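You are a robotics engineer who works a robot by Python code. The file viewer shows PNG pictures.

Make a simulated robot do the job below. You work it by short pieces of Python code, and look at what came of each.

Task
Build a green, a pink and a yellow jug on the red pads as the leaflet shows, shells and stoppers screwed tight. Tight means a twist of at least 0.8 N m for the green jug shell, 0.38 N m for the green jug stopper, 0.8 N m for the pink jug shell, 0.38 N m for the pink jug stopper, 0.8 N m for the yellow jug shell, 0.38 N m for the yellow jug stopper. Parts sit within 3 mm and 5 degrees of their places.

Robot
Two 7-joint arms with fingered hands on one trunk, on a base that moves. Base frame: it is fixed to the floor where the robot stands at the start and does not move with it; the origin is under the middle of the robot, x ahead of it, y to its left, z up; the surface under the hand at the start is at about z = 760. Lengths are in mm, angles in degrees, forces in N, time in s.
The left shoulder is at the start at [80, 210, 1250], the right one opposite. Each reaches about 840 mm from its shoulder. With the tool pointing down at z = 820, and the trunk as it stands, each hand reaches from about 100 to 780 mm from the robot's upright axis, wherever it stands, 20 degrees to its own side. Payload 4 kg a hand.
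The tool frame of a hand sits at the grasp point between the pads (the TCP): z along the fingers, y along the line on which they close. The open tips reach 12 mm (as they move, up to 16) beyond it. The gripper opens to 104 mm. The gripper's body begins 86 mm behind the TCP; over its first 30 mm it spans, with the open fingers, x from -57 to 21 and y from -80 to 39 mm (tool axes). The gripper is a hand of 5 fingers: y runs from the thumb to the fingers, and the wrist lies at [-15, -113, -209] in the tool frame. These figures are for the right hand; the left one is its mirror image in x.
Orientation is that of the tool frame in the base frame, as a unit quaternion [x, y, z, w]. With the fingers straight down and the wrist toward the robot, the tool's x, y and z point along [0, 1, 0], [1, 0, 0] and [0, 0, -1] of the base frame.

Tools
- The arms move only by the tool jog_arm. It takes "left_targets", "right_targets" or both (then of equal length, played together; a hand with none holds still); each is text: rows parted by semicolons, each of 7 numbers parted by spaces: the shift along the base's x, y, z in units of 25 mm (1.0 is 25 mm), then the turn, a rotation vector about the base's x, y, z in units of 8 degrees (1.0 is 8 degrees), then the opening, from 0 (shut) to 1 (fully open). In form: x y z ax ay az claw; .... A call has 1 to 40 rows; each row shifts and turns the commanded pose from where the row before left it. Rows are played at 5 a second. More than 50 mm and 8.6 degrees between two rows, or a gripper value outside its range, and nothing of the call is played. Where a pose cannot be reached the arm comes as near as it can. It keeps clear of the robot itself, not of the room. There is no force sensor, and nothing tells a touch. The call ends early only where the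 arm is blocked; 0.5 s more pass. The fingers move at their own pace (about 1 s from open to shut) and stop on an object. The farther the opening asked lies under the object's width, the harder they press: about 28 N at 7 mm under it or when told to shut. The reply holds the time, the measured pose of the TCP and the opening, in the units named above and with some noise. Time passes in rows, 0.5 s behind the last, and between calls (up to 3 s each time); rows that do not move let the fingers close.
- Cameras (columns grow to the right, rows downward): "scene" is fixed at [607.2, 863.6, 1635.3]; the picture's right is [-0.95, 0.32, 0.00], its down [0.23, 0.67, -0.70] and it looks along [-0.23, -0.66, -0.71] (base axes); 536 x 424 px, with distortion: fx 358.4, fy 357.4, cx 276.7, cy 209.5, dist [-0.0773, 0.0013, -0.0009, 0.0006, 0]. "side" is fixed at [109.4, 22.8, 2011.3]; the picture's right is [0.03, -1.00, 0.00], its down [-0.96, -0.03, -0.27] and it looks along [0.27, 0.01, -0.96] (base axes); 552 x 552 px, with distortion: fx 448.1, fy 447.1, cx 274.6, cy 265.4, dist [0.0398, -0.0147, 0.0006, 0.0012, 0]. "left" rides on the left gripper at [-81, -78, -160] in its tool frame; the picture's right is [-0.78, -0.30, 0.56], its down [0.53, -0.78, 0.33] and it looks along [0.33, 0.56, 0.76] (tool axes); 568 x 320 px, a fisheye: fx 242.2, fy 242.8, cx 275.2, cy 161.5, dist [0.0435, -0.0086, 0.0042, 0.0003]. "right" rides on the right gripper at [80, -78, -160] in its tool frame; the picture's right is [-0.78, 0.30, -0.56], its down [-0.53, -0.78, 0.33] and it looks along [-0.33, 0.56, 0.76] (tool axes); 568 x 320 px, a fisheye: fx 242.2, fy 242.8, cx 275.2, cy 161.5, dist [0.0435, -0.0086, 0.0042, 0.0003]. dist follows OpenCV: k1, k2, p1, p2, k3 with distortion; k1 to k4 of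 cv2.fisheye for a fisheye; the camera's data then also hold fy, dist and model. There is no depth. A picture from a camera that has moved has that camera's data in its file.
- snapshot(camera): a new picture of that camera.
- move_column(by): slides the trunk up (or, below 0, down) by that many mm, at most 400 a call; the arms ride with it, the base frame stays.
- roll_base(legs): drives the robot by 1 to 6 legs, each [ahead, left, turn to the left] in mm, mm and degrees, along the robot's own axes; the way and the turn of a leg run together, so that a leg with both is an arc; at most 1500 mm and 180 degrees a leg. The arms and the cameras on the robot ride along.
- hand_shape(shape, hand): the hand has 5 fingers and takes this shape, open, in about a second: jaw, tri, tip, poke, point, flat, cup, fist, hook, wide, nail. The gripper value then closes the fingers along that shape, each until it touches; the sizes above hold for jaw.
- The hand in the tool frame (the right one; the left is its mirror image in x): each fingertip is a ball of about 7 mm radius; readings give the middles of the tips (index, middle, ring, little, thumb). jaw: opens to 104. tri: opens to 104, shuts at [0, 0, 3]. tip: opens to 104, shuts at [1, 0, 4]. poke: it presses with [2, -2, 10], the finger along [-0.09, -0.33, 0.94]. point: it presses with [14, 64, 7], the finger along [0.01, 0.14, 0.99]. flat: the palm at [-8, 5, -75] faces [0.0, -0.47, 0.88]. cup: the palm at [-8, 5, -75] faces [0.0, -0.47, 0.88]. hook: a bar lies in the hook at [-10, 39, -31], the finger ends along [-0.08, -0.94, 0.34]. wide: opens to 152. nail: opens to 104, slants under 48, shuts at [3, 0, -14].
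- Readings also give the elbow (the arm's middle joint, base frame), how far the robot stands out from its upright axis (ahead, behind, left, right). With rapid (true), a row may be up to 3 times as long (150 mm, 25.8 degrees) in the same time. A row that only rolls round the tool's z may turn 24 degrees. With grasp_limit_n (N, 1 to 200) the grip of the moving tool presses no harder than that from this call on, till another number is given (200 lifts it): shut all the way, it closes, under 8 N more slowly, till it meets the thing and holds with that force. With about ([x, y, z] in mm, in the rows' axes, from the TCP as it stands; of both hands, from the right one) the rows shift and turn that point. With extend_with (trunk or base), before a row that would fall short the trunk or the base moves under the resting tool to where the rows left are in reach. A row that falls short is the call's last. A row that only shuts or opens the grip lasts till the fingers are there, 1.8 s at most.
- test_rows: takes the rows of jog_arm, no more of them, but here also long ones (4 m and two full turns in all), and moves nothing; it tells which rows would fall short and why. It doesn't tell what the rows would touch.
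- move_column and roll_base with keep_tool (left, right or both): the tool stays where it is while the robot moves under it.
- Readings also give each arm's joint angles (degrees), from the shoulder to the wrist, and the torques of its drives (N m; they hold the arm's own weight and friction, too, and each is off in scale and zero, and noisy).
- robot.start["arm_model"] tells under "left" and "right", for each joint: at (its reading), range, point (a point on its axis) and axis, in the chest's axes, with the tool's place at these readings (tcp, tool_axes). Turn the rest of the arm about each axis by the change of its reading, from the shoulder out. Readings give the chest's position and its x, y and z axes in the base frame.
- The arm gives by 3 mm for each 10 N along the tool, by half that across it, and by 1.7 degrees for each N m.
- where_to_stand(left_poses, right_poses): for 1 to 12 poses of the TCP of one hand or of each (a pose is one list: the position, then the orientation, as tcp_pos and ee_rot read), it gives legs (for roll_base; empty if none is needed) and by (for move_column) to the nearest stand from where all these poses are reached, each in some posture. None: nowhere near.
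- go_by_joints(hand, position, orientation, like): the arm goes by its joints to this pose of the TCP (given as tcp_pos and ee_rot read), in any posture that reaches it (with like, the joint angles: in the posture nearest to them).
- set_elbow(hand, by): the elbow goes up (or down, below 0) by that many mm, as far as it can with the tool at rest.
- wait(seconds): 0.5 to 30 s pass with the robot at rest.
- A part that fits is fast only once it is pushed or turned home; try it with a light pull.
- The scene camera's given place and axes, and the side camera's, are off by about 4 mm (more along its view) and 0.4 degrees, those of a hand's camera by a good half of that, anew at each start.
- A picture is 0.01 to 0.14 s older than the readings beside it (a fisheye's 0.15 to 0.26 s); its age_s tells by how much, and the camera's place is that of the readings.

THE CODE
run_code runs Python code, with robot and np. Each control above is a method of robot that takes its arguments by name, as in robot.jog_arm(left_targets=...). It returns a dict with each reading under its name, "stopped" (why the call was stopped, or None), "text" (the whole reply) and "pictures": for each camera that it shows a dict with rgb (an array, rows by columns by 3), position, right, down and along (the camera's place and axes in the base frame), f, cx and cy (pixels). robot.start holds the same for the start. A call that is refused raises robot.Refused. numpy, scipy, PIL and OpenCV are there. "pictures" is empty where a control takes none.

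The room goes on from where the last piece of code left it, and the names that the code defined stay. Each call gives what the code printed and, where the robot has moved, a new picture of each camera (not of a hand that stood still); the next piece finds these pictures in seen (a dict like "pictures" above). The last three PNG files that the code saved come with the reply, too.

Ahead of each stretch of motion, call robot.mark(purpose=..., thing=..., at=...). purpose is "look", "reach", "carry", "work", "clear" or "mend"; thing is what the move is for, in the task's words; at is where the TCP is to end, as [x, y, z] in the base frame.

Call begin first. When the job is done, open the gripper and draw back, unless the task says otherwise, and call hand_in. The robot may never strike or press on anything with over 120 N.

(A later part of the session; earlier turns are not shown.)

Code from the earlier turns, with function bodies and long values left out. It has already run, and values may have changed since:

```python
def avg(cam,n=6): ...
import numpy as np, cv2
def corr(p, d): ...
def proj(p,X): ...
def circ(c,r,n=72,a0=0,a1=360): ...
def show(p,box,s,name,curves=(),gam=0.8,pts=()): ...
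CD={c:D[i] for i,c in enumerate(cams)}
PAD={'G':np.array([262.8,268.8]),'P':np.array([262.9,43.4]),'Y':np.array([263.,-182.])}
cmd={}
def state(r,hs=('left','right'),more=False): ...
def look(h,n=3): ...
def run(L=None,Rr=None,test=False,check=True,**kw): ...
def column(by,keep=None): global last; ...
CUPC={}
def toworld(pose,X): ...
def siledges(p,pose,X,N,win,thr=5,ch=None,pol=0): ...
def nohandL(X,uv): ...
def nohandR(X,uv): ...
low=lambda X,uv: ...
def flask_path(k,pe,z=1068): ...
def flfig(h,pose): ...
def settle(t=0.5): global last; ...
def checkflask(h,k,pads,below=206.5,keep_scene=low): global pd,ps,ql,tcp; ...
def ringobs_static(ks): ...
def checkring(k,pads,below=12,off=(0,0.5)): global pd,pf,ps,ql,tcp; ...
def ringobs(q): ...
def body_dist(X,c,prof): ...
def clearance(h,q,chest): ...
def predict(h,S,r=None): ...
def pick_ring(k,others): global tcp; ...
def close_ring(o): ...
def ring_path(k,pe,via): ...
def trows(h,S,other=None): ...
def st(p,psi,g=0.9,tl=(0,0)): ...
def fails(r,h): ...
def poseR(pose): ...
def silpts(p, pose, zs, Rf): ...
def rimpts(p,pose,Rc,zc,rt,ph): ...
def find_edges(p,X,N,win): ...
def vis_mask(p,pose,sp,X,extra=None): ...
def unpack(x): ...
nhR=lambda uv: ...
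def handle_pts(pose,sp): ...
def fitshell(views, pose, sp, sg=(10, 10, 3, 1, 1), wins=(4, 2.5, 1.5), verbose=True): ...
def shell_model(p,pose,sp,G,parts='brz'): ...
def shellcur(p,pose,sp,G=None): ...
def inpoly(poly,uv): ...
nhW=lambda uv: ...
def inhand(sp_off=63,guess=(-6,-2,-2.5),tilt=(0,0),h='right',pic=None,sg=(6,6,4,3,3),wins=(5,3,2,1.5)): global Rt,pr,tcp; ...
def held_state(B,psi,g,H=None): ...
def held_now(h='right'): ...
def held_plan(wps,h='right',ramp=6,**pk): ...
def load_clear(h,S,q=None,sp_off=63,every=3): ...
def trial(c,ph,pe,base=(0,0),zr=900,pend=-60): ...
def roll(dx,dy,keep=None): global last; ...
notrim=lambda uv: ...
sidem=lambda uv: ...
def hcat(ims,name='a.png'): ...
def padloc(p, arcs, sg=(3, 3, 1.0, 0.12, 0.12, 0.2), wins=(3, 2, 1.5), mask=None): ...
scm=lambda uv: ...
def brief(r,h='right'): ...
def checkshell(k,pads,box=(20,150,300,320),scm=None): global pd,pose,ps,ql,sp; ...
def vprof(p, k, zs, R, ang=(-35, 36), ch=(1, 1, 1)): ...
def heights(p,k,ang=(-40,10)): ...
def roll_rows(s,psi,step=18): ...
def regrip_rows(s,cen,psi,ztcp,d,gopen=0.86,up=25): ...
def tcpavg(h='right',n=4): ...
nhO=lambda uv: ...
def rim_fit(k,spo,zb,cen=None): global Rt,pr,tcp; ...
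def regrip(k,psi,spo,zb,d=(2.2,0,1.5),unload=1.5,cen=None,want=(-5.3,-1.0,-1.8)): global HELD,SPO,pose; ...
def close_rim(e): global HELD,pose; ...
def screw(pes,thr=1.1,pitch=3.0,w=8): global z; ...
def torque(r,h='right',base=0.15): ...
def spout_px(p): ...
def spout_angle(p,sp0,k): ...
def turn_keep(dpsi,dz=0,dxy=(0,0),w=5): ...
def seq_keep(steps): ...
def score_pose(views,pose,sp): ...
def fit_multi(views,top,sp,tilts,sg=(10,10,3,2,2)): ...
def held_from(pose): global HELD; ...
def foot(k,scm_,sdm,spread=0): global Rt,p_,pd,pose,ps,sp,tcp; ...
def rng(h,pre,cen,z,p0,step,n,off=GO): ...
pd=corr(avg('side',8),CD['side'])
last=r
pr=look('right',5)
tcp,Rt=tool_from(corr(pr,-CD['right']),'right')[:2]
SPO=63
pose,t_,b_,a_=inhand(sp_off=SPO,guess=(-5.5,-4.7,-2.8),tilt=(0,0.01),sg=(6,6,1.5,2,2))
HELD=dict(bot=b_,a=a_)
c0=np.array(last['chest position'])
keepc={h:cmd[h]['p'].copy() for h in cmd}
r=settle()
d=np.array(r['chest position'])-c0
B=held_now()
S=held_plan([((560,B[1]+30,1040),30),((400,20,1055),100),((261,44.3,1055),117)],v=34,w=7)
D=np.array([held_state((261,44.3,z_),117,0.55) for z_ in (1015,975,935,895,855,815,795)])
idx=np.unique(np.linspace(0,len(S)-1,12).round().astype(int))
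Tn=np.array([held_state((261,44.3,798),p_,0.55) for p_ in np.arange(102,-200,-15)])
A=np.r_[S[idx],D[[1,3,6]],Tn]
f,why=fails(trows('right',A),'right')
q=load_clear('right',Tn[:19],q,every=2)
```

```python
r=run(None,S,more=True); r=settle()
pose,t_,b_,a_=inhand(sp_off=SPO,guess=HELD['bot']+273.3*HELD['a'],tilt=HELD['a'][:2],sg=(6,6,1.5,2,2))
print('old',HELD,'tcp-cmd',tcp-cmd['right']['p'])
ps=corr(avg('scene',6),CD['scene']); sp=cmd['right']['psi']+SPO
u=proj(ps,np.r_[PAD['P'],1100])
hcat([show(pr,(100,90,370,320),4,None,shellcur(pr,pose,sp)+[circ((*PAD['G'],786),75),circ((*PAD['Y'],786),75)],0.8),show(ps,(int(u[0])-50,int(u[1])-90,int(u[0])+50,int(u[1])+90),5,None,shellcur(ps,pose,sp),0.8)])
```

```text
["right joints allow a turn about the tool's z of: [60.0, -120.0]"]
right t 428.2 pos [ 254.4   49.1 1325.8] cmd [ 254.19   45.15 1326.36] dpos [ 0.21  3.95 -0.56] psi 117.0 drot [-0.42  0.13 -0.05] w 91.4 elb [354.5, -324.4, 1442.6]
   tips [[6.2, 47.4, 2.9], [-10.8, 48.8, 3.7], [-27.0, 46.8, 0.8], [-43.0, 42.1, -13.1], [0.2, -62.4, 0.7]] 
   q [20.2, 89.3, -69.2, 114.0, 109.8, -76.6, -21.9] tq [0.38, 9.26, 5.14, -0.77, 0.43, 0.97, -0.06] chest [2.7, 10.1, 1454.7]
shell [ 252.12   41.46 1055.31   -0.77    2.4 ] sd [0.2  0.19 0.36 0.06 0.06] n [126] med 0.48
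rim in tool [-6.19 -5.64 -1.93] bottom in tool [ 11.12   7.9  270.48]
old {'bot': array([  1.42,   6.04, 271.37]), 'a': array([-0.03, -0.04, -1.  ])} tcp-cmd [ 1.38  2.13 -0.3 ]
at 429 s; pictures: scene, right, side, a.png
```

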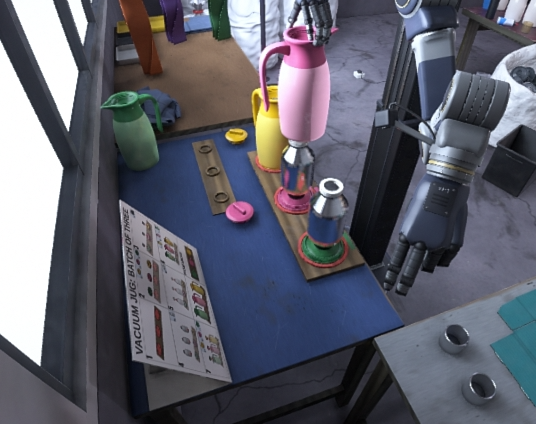

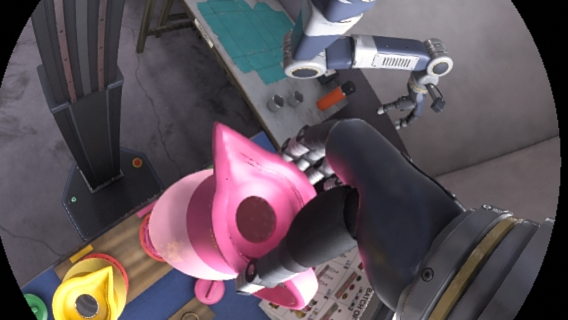

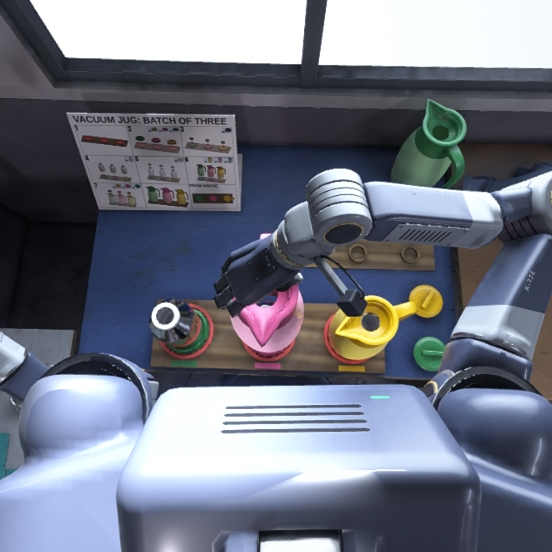

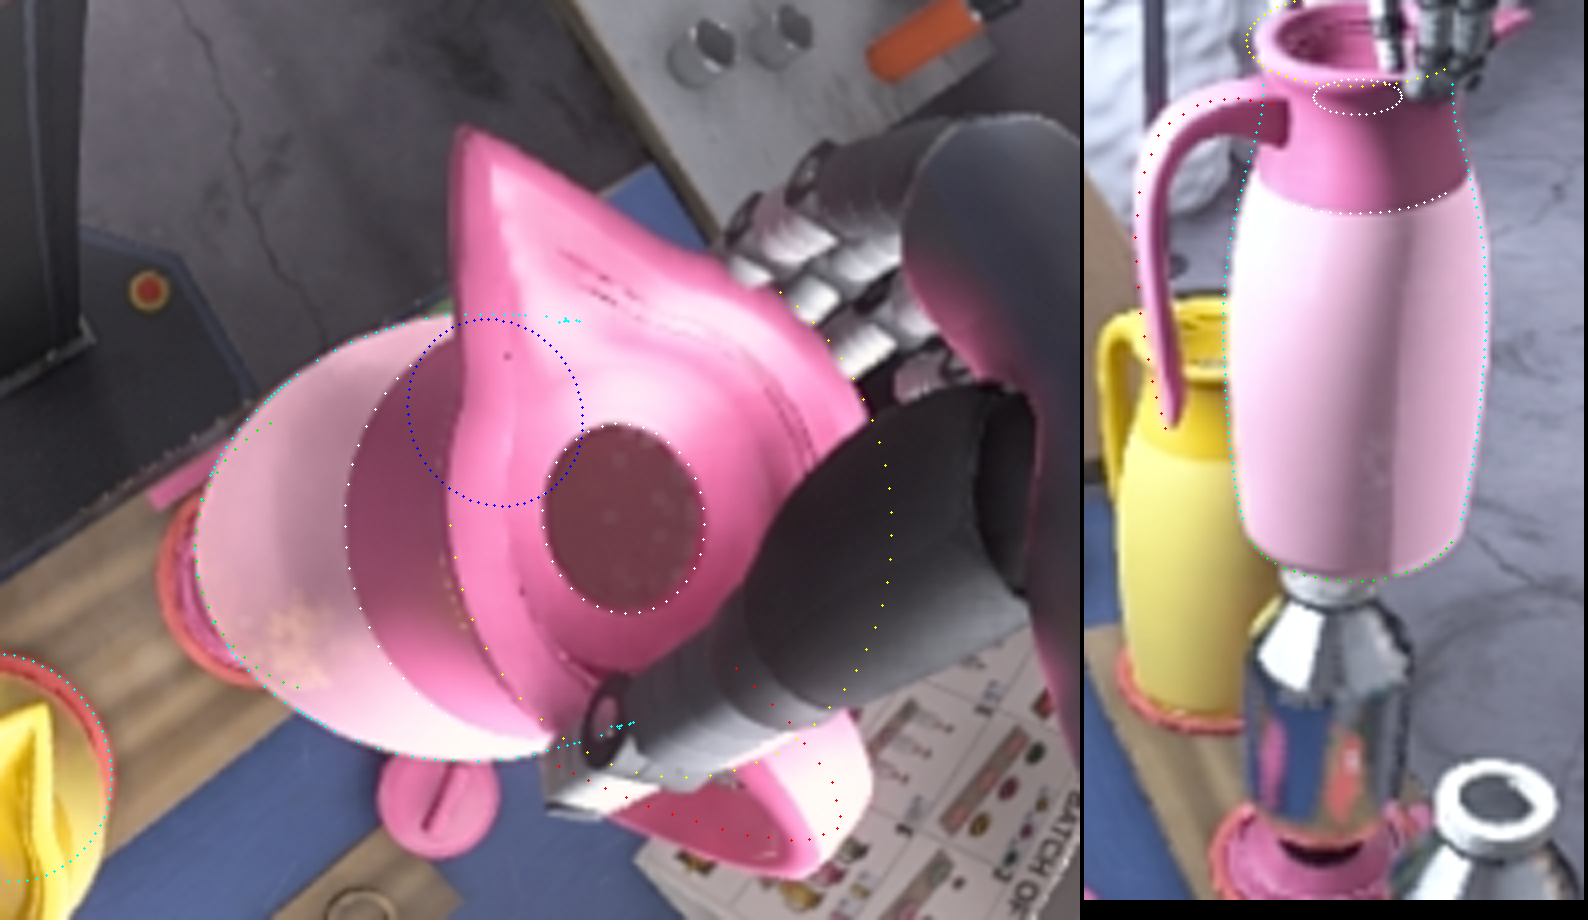

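```python
HELD=dict(bot=b_,a=a_)
dd=tcp-cmd['right']['p']; c=np.array([263.2,44.3])-dd[:2]; print(c)
S=held_plan([((c[0],c[1],1035),),((c[0],c[1],990),)],v=14,ramp=3,blend=8); print(S.round(1))
r=run(None,S); r=settle()
def align(show_=True,pads=None):
    global pose,t_,b_,a_,ps,pd,sp,pr
    pose,t_,b_,a_=inhand(sp_off=SPO,guess=HELD['bot']+273.3*HELD['a'],tilt=HELD['a'][:2],sg=(6,6,1.5,2,2))
    print('old bot',HELD['bot'],'tcp-cmd',tcp-cmd['right']['p'])
    ps=corr(avg('scene',6),CD['scene']); pd=corr(avg('side',4),CD['side']); sp=cmd['right']['psi']+SPO
    p2,E=fitshell([(ps,'bzc',None,.3),(pd,'bz',None,.3)],pose,sp,sg=(5,5,1,.3,.3),wins=(2,1.5))
    u=proj(ps,pose[:3]+[0,0,60]); v=proj(pd,pose[:3]+[0,0,60])
    hcat([show(pr,(100,110,330,320),3,None,shellcur(pr,pose,sp),0.8),show(ps,(int(u[0])-35,int(u[1])-60,int(u[0])+35,int(u[1])+70),6,None,shellcur(ps,pose,sp),0.8),show(pd,(int(v[0])-48,int(v[1])-48,int(v[0])+48,int(v[1])+55),6,None,shellcur(pd,pose,sp)[:3],0.8)])
    return p2
p2=align()
```

```text
[261.82  42.17]
[[ 252.2   44.8 1323.3  117.     0.6   -1.1   -3. ]
 [ 253.2   44.6 1314.2  117.     0.6   -1.    -3.8]
 [ 253.7   44.3 1301.3  117.     0.6   -0.9   -4.5]
 [ 253.9   44.4 1287.8  117.     0.6   -0.9   -4.5]
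 [ 253.9   44.4 1274.3  117.     0.6   -0.9   -4.5]
 [ 253.9   44.4 1264.1  117.     0.6   -0.9   -4.5]
 [ 253.9   44.4 1260.7  117.     0.6   -0.9   -4.5]]
["right joints allow a turn about the tool's z of: [150.0, -170.0]"]
right t 430.5 pos [ 254.8   46.7 1259.9] cmd [ 253.92   44.35 1260.7 ] dpos [ 0.88  2.35 -0.8 ] psi 117.0 drot [-0.29  0.12 -0.16] w 91.4 elb [342.9, -339.4, 1412.7]
shell [261.59  42.69 988.9   -0.38   0.37] sd [0.19 0.19 0.36 0.06 0.06] n [125] med 0.44
rim in tool [-6.4  -5.7  -1.64] bottom in tool [ 12.29   7.92 270.68]
old bot [ 11.12   7.9  270.48] tcp-cmd [ 1.28  2.28 -0.84]
shell [259.18  39.6  987.26  -0.48   0.32] sd [0.18 0.26 0.23 0.12 0.09] n [135, 65] med 0.55
at 431 s; pictures: scene, right, side, a.png
```

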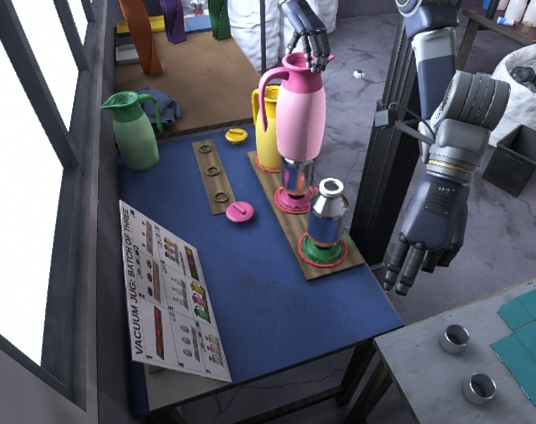

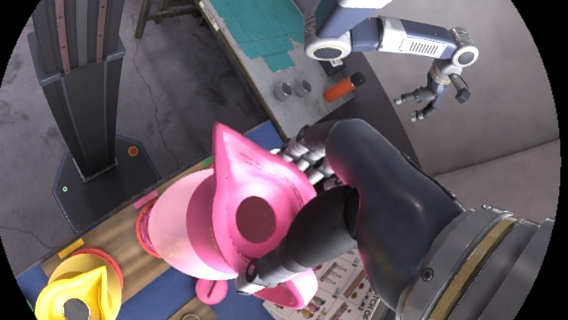

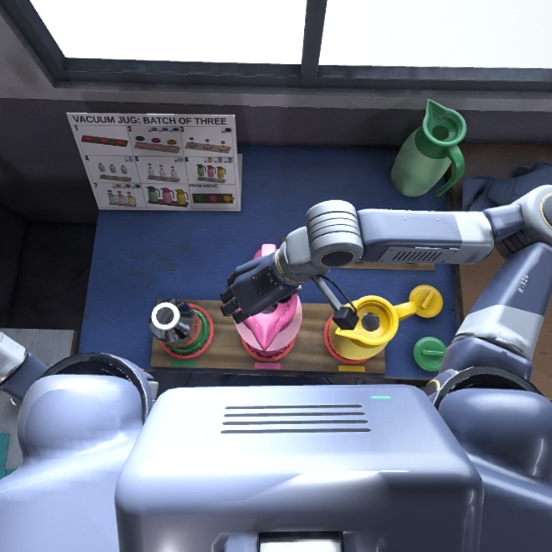

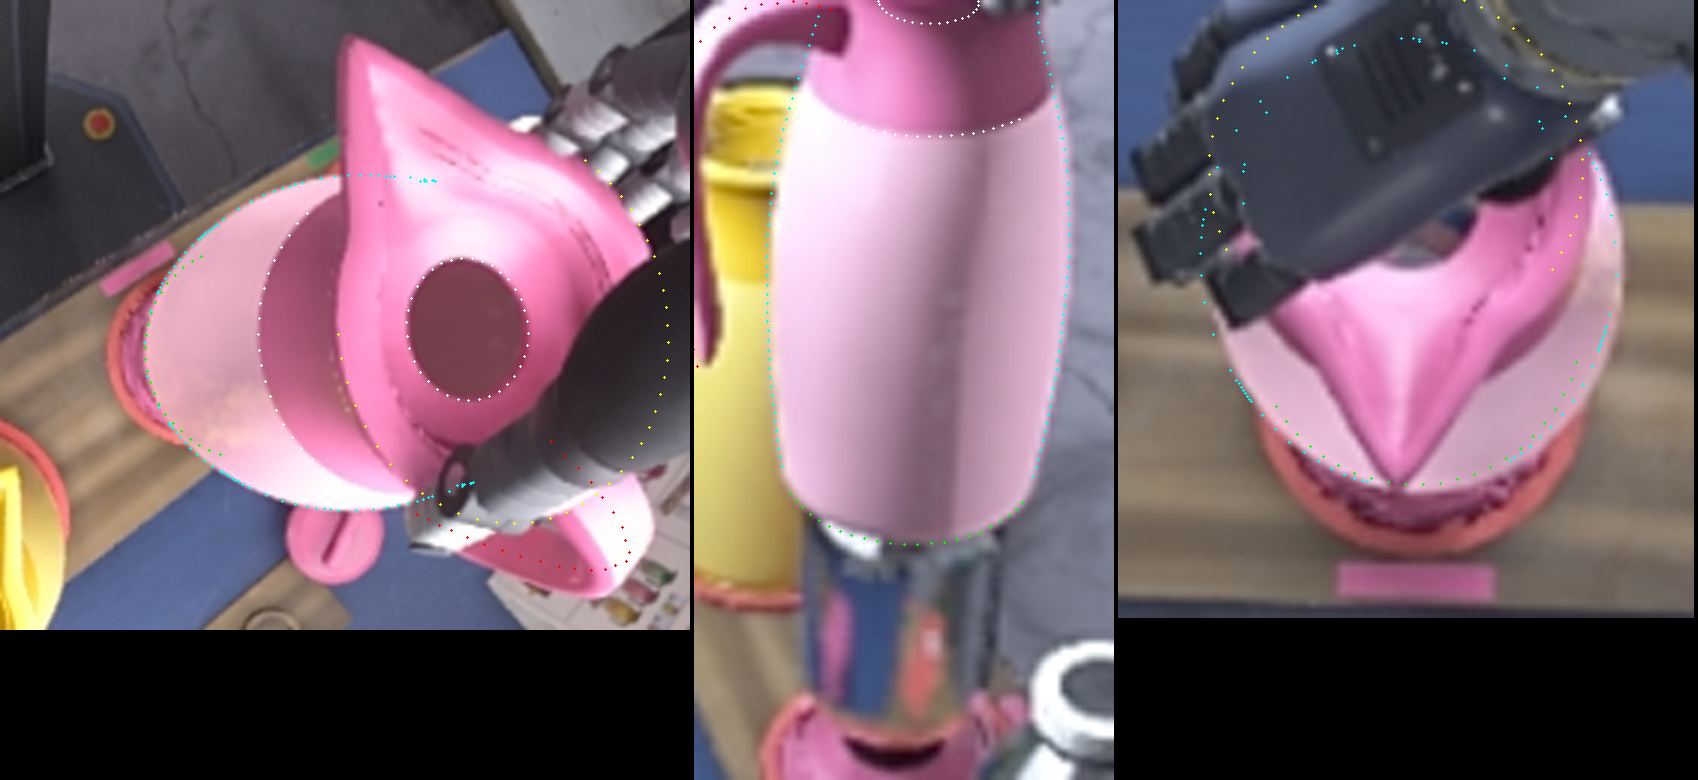

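```python
p_=look('right',5)
ql,used=padloc(p_,{'P':None,'Y':None})
pose2,t2,b2,a2=inhand(sp_off=SPO,guess=HELD['bot']+273.3*HELD['a'],tilt=HELD['a'][:2],pic=ql,sg=(6,6,1,3,3),wins=(3,2,1.5))
print(tcp-cmd['right']['p'])
hcat([show(ql,(20,150,260,320),6,None,shellcur(ql,pose2,sp)[:1]+[used,circ((*PAD['Y'],1060.6),53),circ((*PAD['Y'],1032),21)],0.9)])
hcat([show(pd,(230,280,310,370),10,None,shellcur(pd,p2,sp)[:3]+[circ((*PAD['P'],786),75)],0.8),show(ps,(265,110,335,220),8,None,shellcur(ps,p2,sp)[:3]+[circ((*PAD['P'],786),75),circ((*CUPC['P'],900),53)],0.8)],'b.png')
```

```text
padloc [-7.49  2.91  4.39  0.03  0.07  0.  ] n [30, 32] med 0.55
shell [260.75  40.02 980.53  -0.3    0.36] sd [0.19 0.19 0.35 0.06 0.06] n [125] med 0.43
rim in tool [-6.41 -5.7  -1.64] bottom in tool [ 12.3    7.93 270.68]
[ 0.39 -0.76 -9.2 ]
Traceback (most recent call last):
  File "code190", line 6, in <module>
    hcat([show(pd,(230,280,310,370),10,None,shellcur(pd,p2,sp)[:3]+[circ((*PAD['P'],786),75)],0.8),show(ps,(265,110,335,220),8,None,shellcur(ps,p2,sp)[:3]+[circ((*PAD['P'],786),75),circ((*CUPC['P'],900),53)],0.8)],'b.png')
                                                                                                                                                                                     ~~~~^^^^^^^^^^^^^^^^^^^^^
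ValueError: operands could not be broadcast together with shapes (4,) (72,3)
at 431 s; pictures: a.png
```

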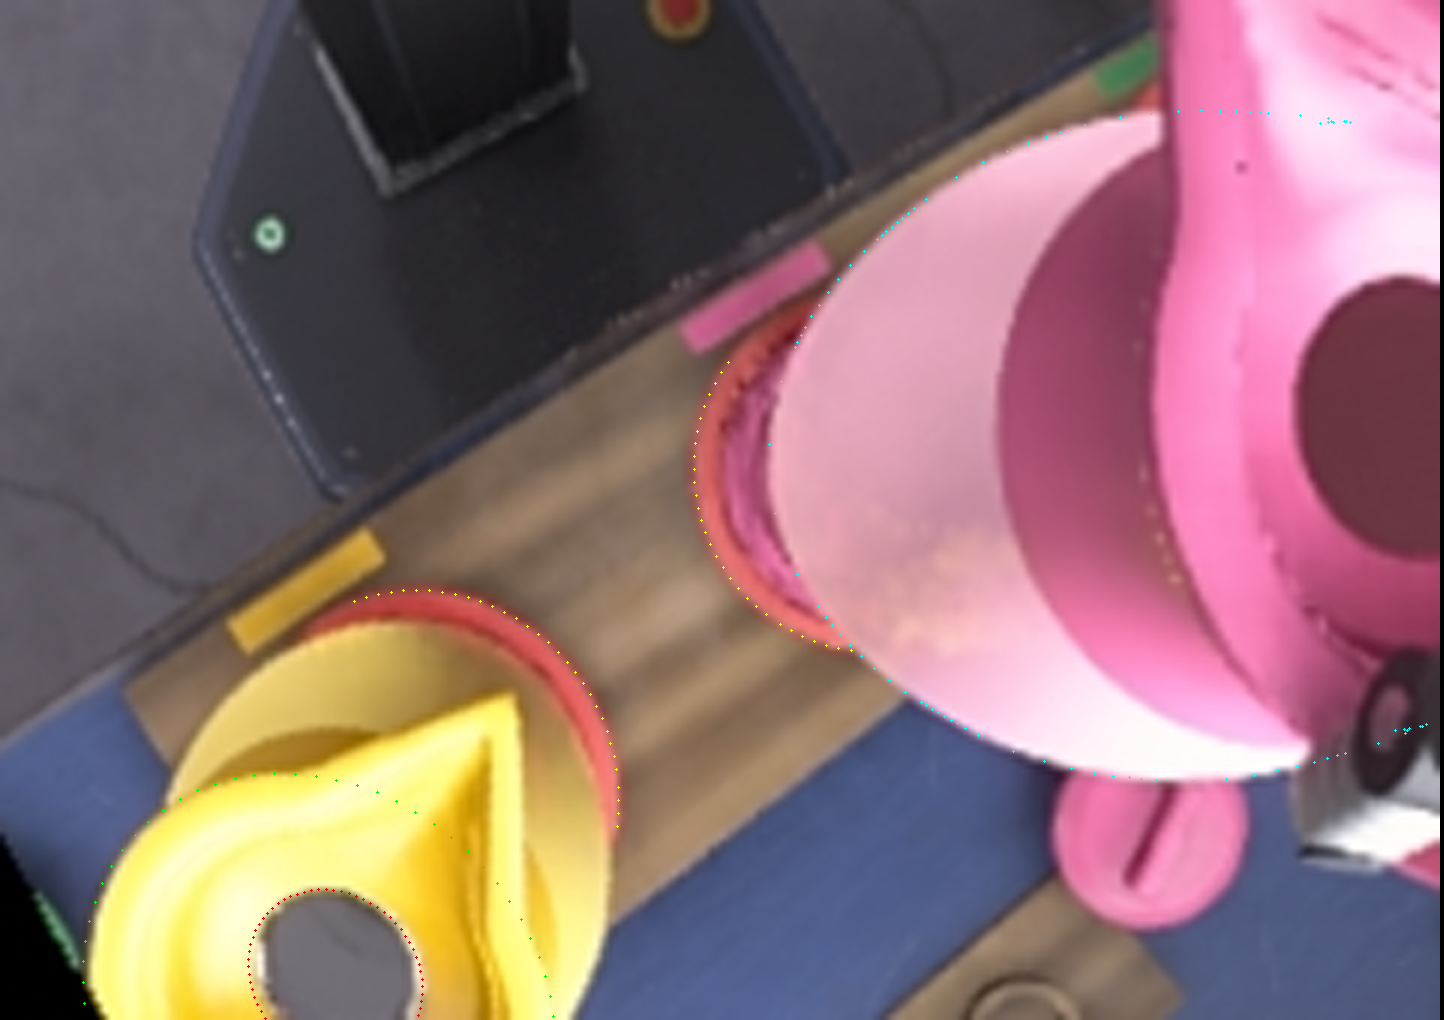

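```python
HELD=dict(bot=b_,a=a_); B=held_now(); print(B)
c=B[:2]+np.array([263.0,44.2])-np.array([260.0,40.2]); print(c)
S=held_plan([((c[0],c[1],975),),((c[0],c[1],900),),((c[0],c[1],830),)],v=15,ramp=2,blend=6); print(len(S))
r=run(None,S); r=settle()
p2=align()
```

```text
[260.78  41.66 989.73]
[263.78  45.66]
13
["right joints allow a turn about the tool's z of: [160.0, -180.0]"]
right t 433.8 pos [ 256.4   49.7 1101.5] cmd [ 255.66   47.8  1100.94] dpos [0.74 1.9  0.56] psi 117.0 drot [-0.05  0.35 -0.16] w 91.3 elb [311.6, -344.5, 1331.4]
shell [261.67  46.77 829.13  -0.05   0.69] sd [0.19 0.2  0.38 0.06 0.06] n [125] med 0.49
rim in tool [-6.48 -5.58 -1.18] bottom in tool [ 13.64   8.81 271.  ]
old bot [ 12.29   7.92 270.68] tcp-cmd [ 1.11  1.21 -0.38]
shell [259.84  44.36 827.86   0.06   0.58] sd [0.15 0.31 0.33 0.11 0.05] n [129, 66] med 0.68
at 434 s; pictures: scene, right, side, a.png
```

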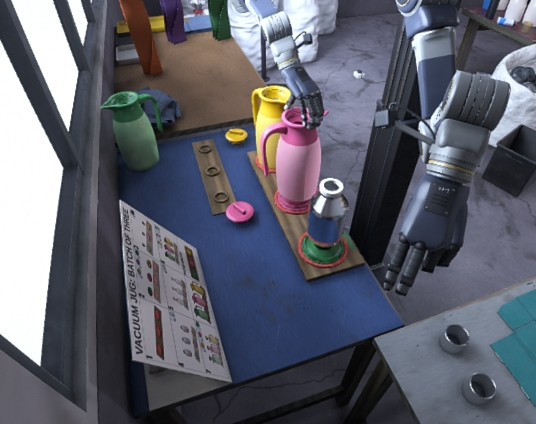

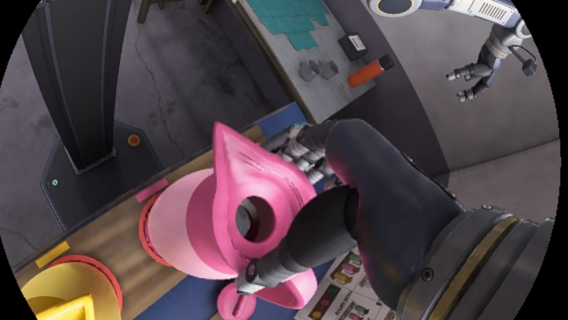

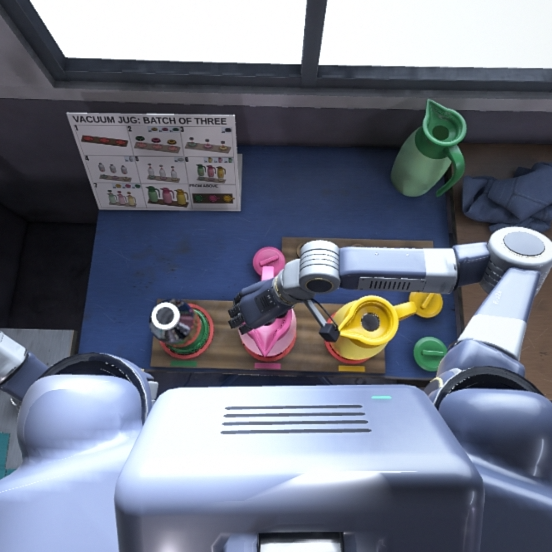

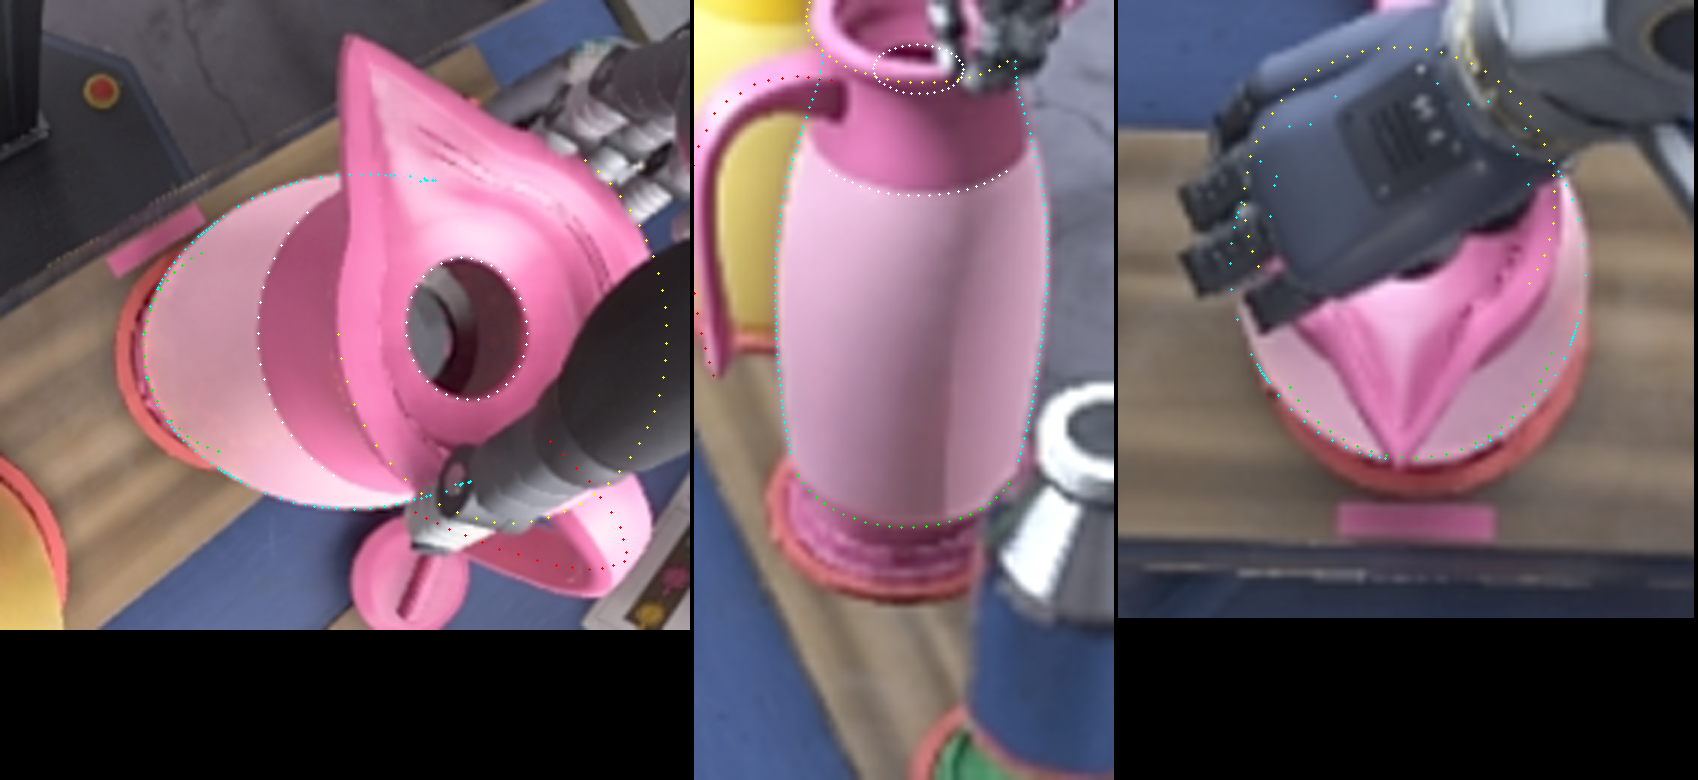

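```python
p_=look('right',6)
ql,used=padloc(p_,{'P':None,'Y':None})
pose2,t2,b2,a2=inhand(sp_off=SPO,guess=t_,tilt=a_[:2],pic=ql,sg=(6,6,1,3,3),wins=(3,2,1.5))
print(tcp-cmd['right']['p'],CUPC['P'])
ps=corr(avg('scene',10),CD['scene']); pd=corr(avg('side',8),CD['side'])
hcat([show(pd,(230,300,310,375),9,None,shellcur(pd,p2,sp)[:3]+[circ((*PAD['P'],786),75)],0.8),show(ps,(265,160,335,220),11,None,shellcur(ps,p2,sp)[:3]+[circ((*PAD['P'],786),75)],0.8)],'b.png')
hcat([show(ql,(20,170,240,320),6,None,shellcur(ql,pose2,sp)[:1]+[used],0.9)])
```

```text
padloc [-8.02  3.21  7.21 -0.    0.07  0.1 ] n [30, 33] med 0.56
shell [260.93  45.29 818.11   0.02   0.73] sd [0.19 0.2  0.37 0.06 0.06] n [125] med 0.49
rim in tool [-6.5  -5.58 -1.15] bottom in tool [ 13.65   8.81 271.03]
[  0.54  -0.58 -11.36] [263.73  44.34 822.58]
at 434 s; pictures: b.png, a.png
```

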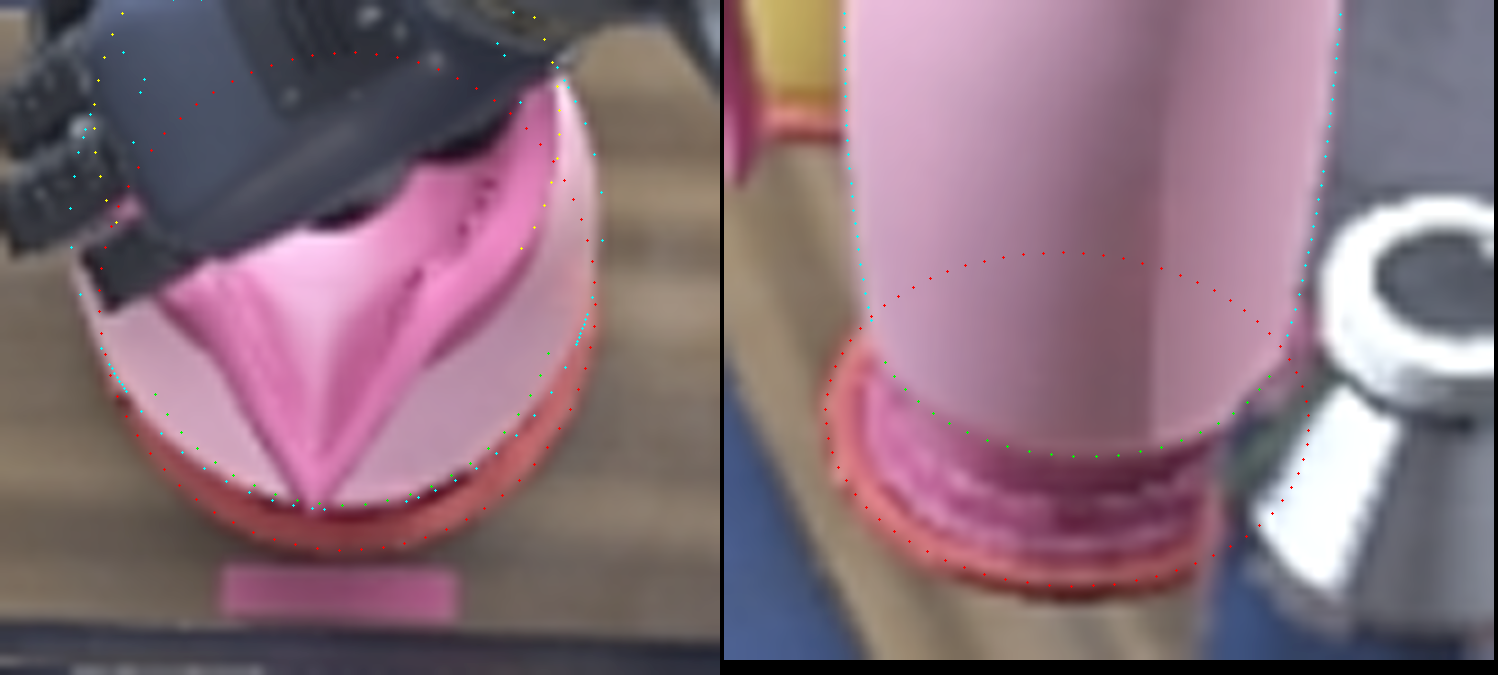

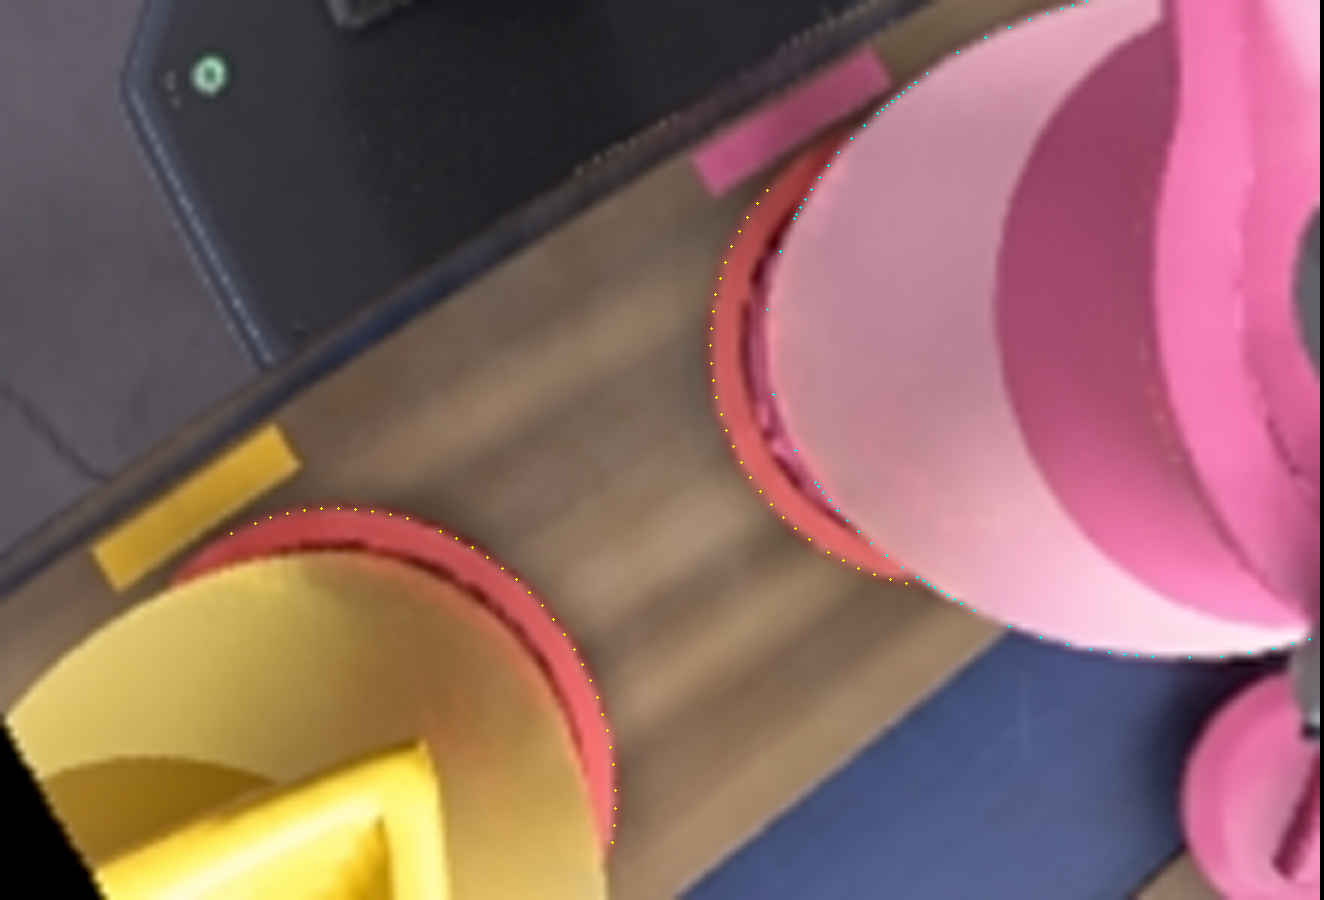

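```python
HELD=dict(bot=b_,a=a_); B=held_now(); print(B)
c=B[:2]+np.array([262.8,44.2])-np.array([260.4,45.0]); print(c); zoff=B[2]-828.5; print(zoff)
S=held_plan([((c[0],c[1],818),),((c[0],c[1],804+zoff),)],v=7,ramp=2,blend=4,ease=1)
r=run(None,S,quiet=True); brief(r)
z=799.5+zoff
r=run(None,held_plan([((c[0],c[1],z),)],v=2.5,ramp=1,ease=.5),quiet=True); brief(r); r=settle(); brief(r)
p2=align()
```

```text
[262.21  45.83 829.54]
[264.61  45.03]
1.0447489154967116
["right joints allow a turn about the tool's z of: [180.0, -180.0]"]
t 435.6 Bz 805.0 psi 117.0 dpos [ 0.9  0.3 -1.5] lag [-0.29  0.28 -0.17] w 91.3 tq [0.54, 7.35, 4.79, 4.12, 0.51, 0.85, -0.04] thumb [0.2, -62.4, 0.7] idx [6.2, 47.4, 2.9]
["right joints allow a turn about the tool's z of: [180.0, -180.0]"]
t 436.4 Bz 800.5 psi 117.0 dpos [1.3 1.5 2.7] lag [-0.18  0.31 -0.16] w 91.3 tq [-0.6, 7.17, 3.45, 3.3, 0.26, 0.54, 0.01] thumb [0.2, -62.4, 0.7] idx [4.9, 46.9, 3.3]
t 436.9 Bz 800.5 psi 117.0 dpos [1.  1.5 2.4] lag [ 0.03  0.36 -0.01] w 91.7 tq [0.34, 6.31, 2.26, 2.84, 0.36, 0.33, -0.07] thumb [-0.4, -63.2, 1.1] idx [6.0, 46.7, 3.9]
shell [263.11  45.33 802.36   0.07   0.2 ] sd [0.19 0.19 0.33 0.06 0.06] n [126] med 0.43
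rim in tool [-6.57 -5.92 -1.71] bottom in tool [ 13.53   8.41 270.47]
old bot [ 13.64   8.81 271.  ] tcp-cmd [-0.72  0.25  1.29]
shell [262.46  42.34 800.08   0.23   0.26] sd [0.15 0.29 0.36 0.13 0.03] n [119, 65] med 0.74
at 437 s; pictures: scene, right, side, a.png
```

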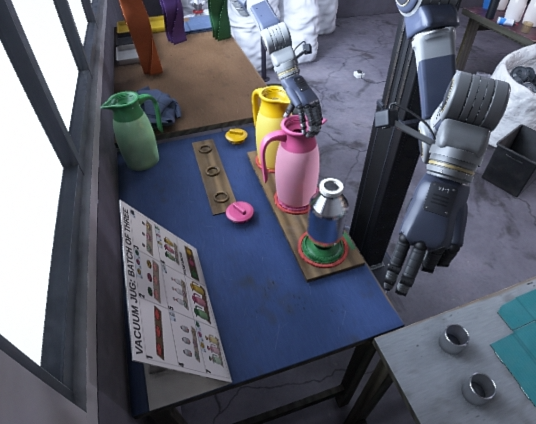

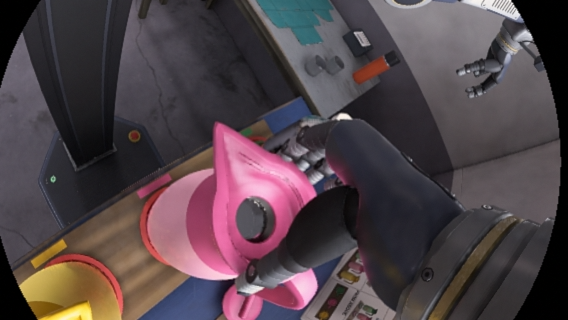

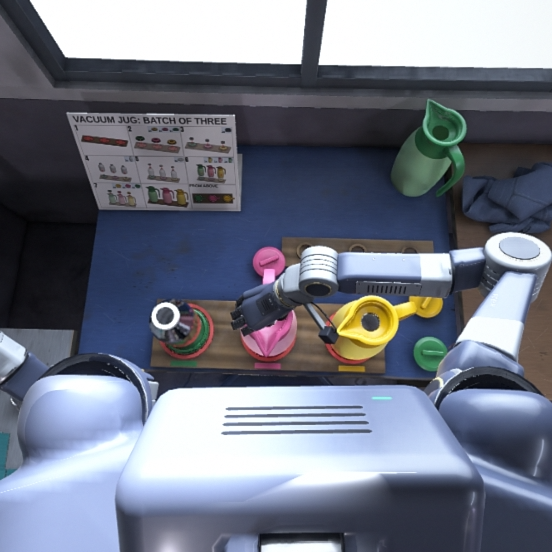

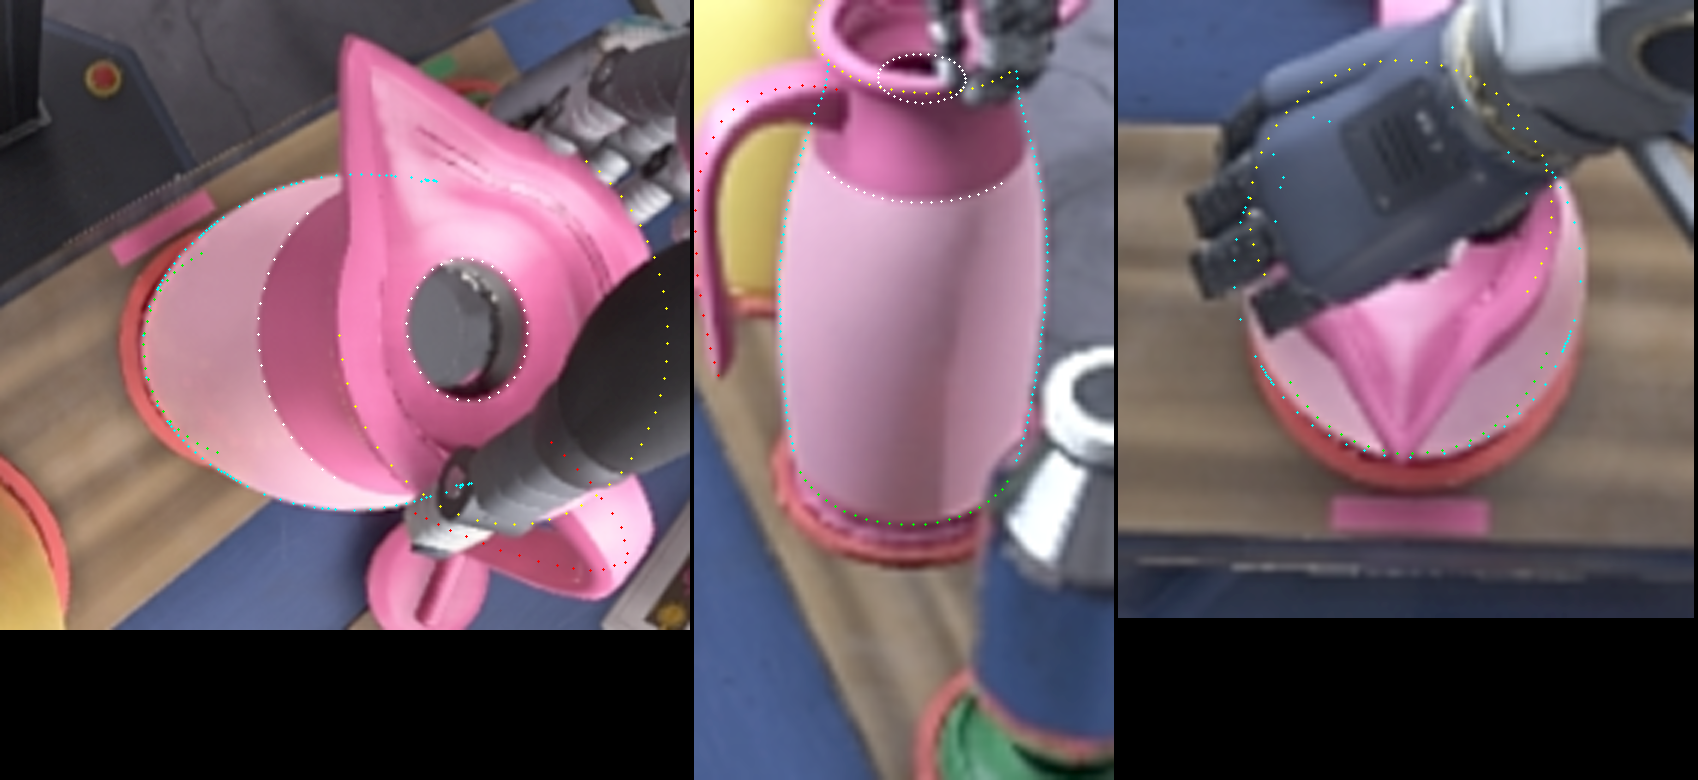

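```python
robot.mark(purpose='work',thing='pink jug shell',at=[262,44,1068])
HELD=dict(bot=b_,a=a_); B=held_now(); print(B)
c=np.array([263.5,44.7]); z=B[2]
t0=screw([57,-23],pitch=3.0)
print(t0,last['right_elbow'],clearance('right',np.array(last['right_joint angles']),last['chest position'])[0], heights(corr(avg('scene',6),CD['scene']),'P'))
```

```text
[264.84  44.73 801.1 ]
["right joints allow a turn about the tool's z of: [90.0, -230.0]"]
t 438.8 Bz 800.6 psi 57.0 dpos [0.9 1.2 0.2] lag [-0.21  0.64 -0.06] w 92.6 tq [1.04, 4.05, 2.74, 5.12, -0.9, 0.47, 0.04] thumb [-0.4, -63.2, 1.1] idx [5.7, 46.1, 4.2]
["right joints allow a turn about the tool's z of: [0.0, -30.0]"]
t 441.3 Bz 799.9 psi -23.0 dpos [ 0.3  1.6 -1.1] lag [0.15 0.48 0.04] w 92.1 tq [-0.01, -4.43, -2.01, 5.32, -0.96, 0.54, 0.13] thumb [-1.0, -63.0, 0.5] idx [6.2, 45.0, 4.3]
False [-23.9, -114.8, 1189.6] {'upper': 'Y 217', 'elbow': 'Y 201', 'fore': 'P 211', 'wrist': 'P 212', 'cam': 'G 186'} (np.float64(797.9), np.float64(786.94))
at 441 s; pictures: scene, right, side
```

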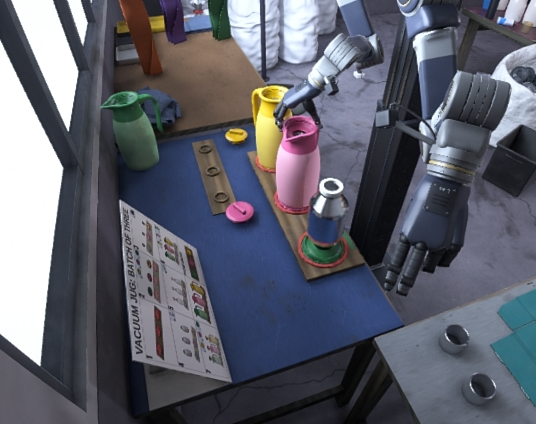

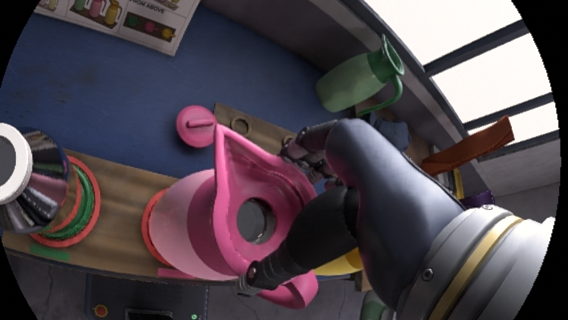

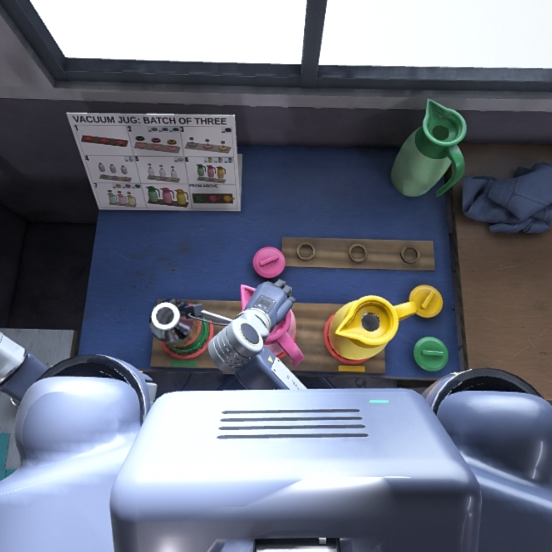

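```python
z-=2.0
S=held_plan([((c[0],c[1],z-1.7),-170)],w=8,ramp=3,ease=.2); f,why=fails(trows('right',S),'right'); print(f,why,S[f[0],3] if f else None); print(last['right_joint angles'])
pe=-166 if not f else max(-166,S[f[0]-1,3])
t0=screw([pe],pitch=4.2); r=settle(); brief(r)
print(t0,last['right_joint angles'],last['right_elbow'], heights(corr(avg('scene',6),CD['scene']),'P'))
pose,t_,b_,a_=inhand(sp_off=SPO,guess=HELD['bot']+273.3*HELD['a'],tilt=HELD['a'][:2],sg=(6,6,1.5,2,2))
```

```text
[]  None
[49.3, -26.8, -102.7, 101.2, -59.9, -95.4, 62.3]
["right joints allow a turn about the tool's z of: [10.0, -60.0]"]
t 445.8 Bz 796.3 psi -166.0 dpos [1.6 0.9 2.5] lag [-0.21 -0.39 -0.19] w 91.4 tq [1.24, -9.87, -2.99, 2.09, -0.04, 0.13, 0.14] thumb [0.2, -62.8, -0.3] idx [5.4, 46.1, 3.1]
t 446.4 Bz 796.3 psi -166.0 dpos [1.3 0.7 2.5] lag [-0.21 -0.38 -0.28] w 91.4 tq [0.53, -9.7, -2.92, 2.28, -0.1, 0.01, 0.13] thumb [0.2, -62.8, -0.3] idx [5.4, 46.1, 3.1]
False [90.3, -64.5, -81.0, 83.9, -69.1, -112.8, 165.7] [60.8, 72.5, 1333.3] (np.float64(796.49), np.float64(800.82))
shell [261.71  45.92 798.27  -0.01   0.67] sd [0.19 0.21 0.36 0.07 0.06] n [125] med 0.49
rim in tool [-7.5  -6.93 -1.39] bottom in tool [ 11.41  12.36 270.57]
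at 446 s; pictures: scene, right, side
```

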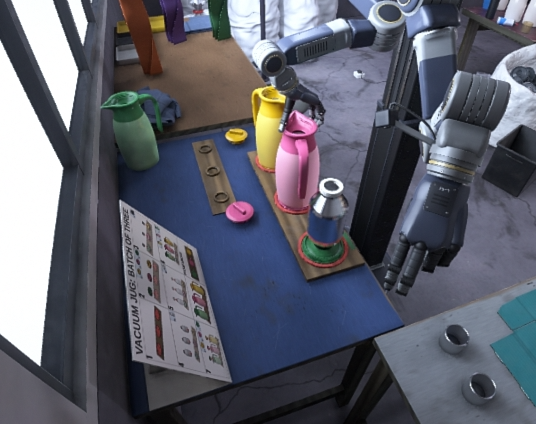

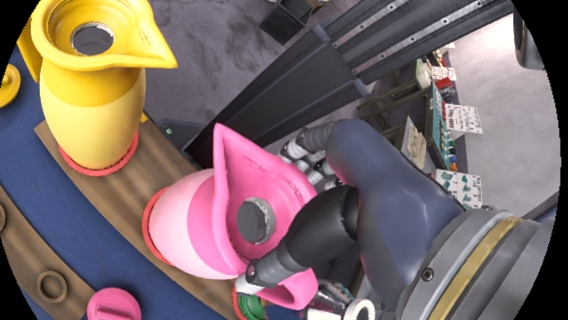

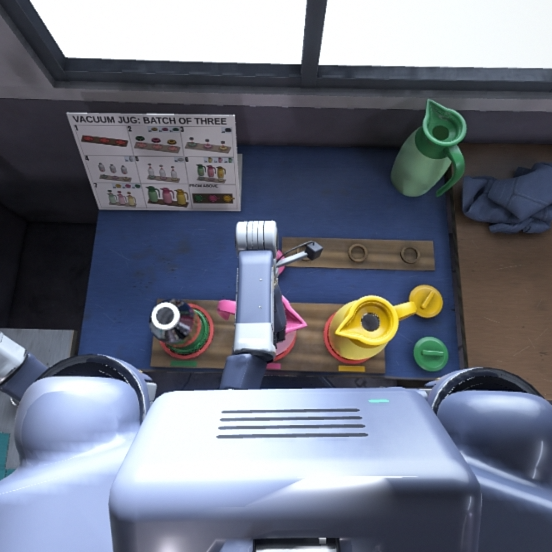

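```python
HELD=dict(bot=b_,a=a_)
regrip('P',194,63,797.0,d=(1,1,0.3),cen=(262.8,44.3))
print(clearance('right',np.array(last['right_joint angles']),last['chest position'])[0])
```

```text
30 rows: right hand would fall short: row 5, 6, 10, 11, 12, 13, 14, 15, 16, 17, 18, 19, 20, 21, 22, 23, 24, 25, 26, 27 (row 5: joint 2, 6 at its end (1 is at the shoulder); short by 7.0 mm and 3.0 degrees; another posture of the arm reaches the last pose; with extend_with the robot looks for a place from which the rows are in reach)

Traceback (most recent call last):
  File "code196", line 2, in <module>
    regrip('P',194,63,797.0,d=(1,1,0.3),cen=(262.8,44.3))
    ~~~~~~^^^^^^^^^^^^^^^^^^^^^^^^^^^^^^^^^^^^^^^^^^^^^^^
  File "code148", line 14, in regrip
    r=run(None,np.r_[[s],RG],quiet=True); r=settle(); state(r,['right']); print('q',r['right_joint angles'])
  File "code30", line 10, in run
    print(b.getvalue()); raise RuntimeError('not in reach; nothing moved')
                         ^^^^^^^^^^^^^^^^^^^^^^^^^^^^^^^^^^^^^^^^^^^^^^^^^
RuntimeError: not in reach; nothing moved
at 446 s; pictures: scene, side
```

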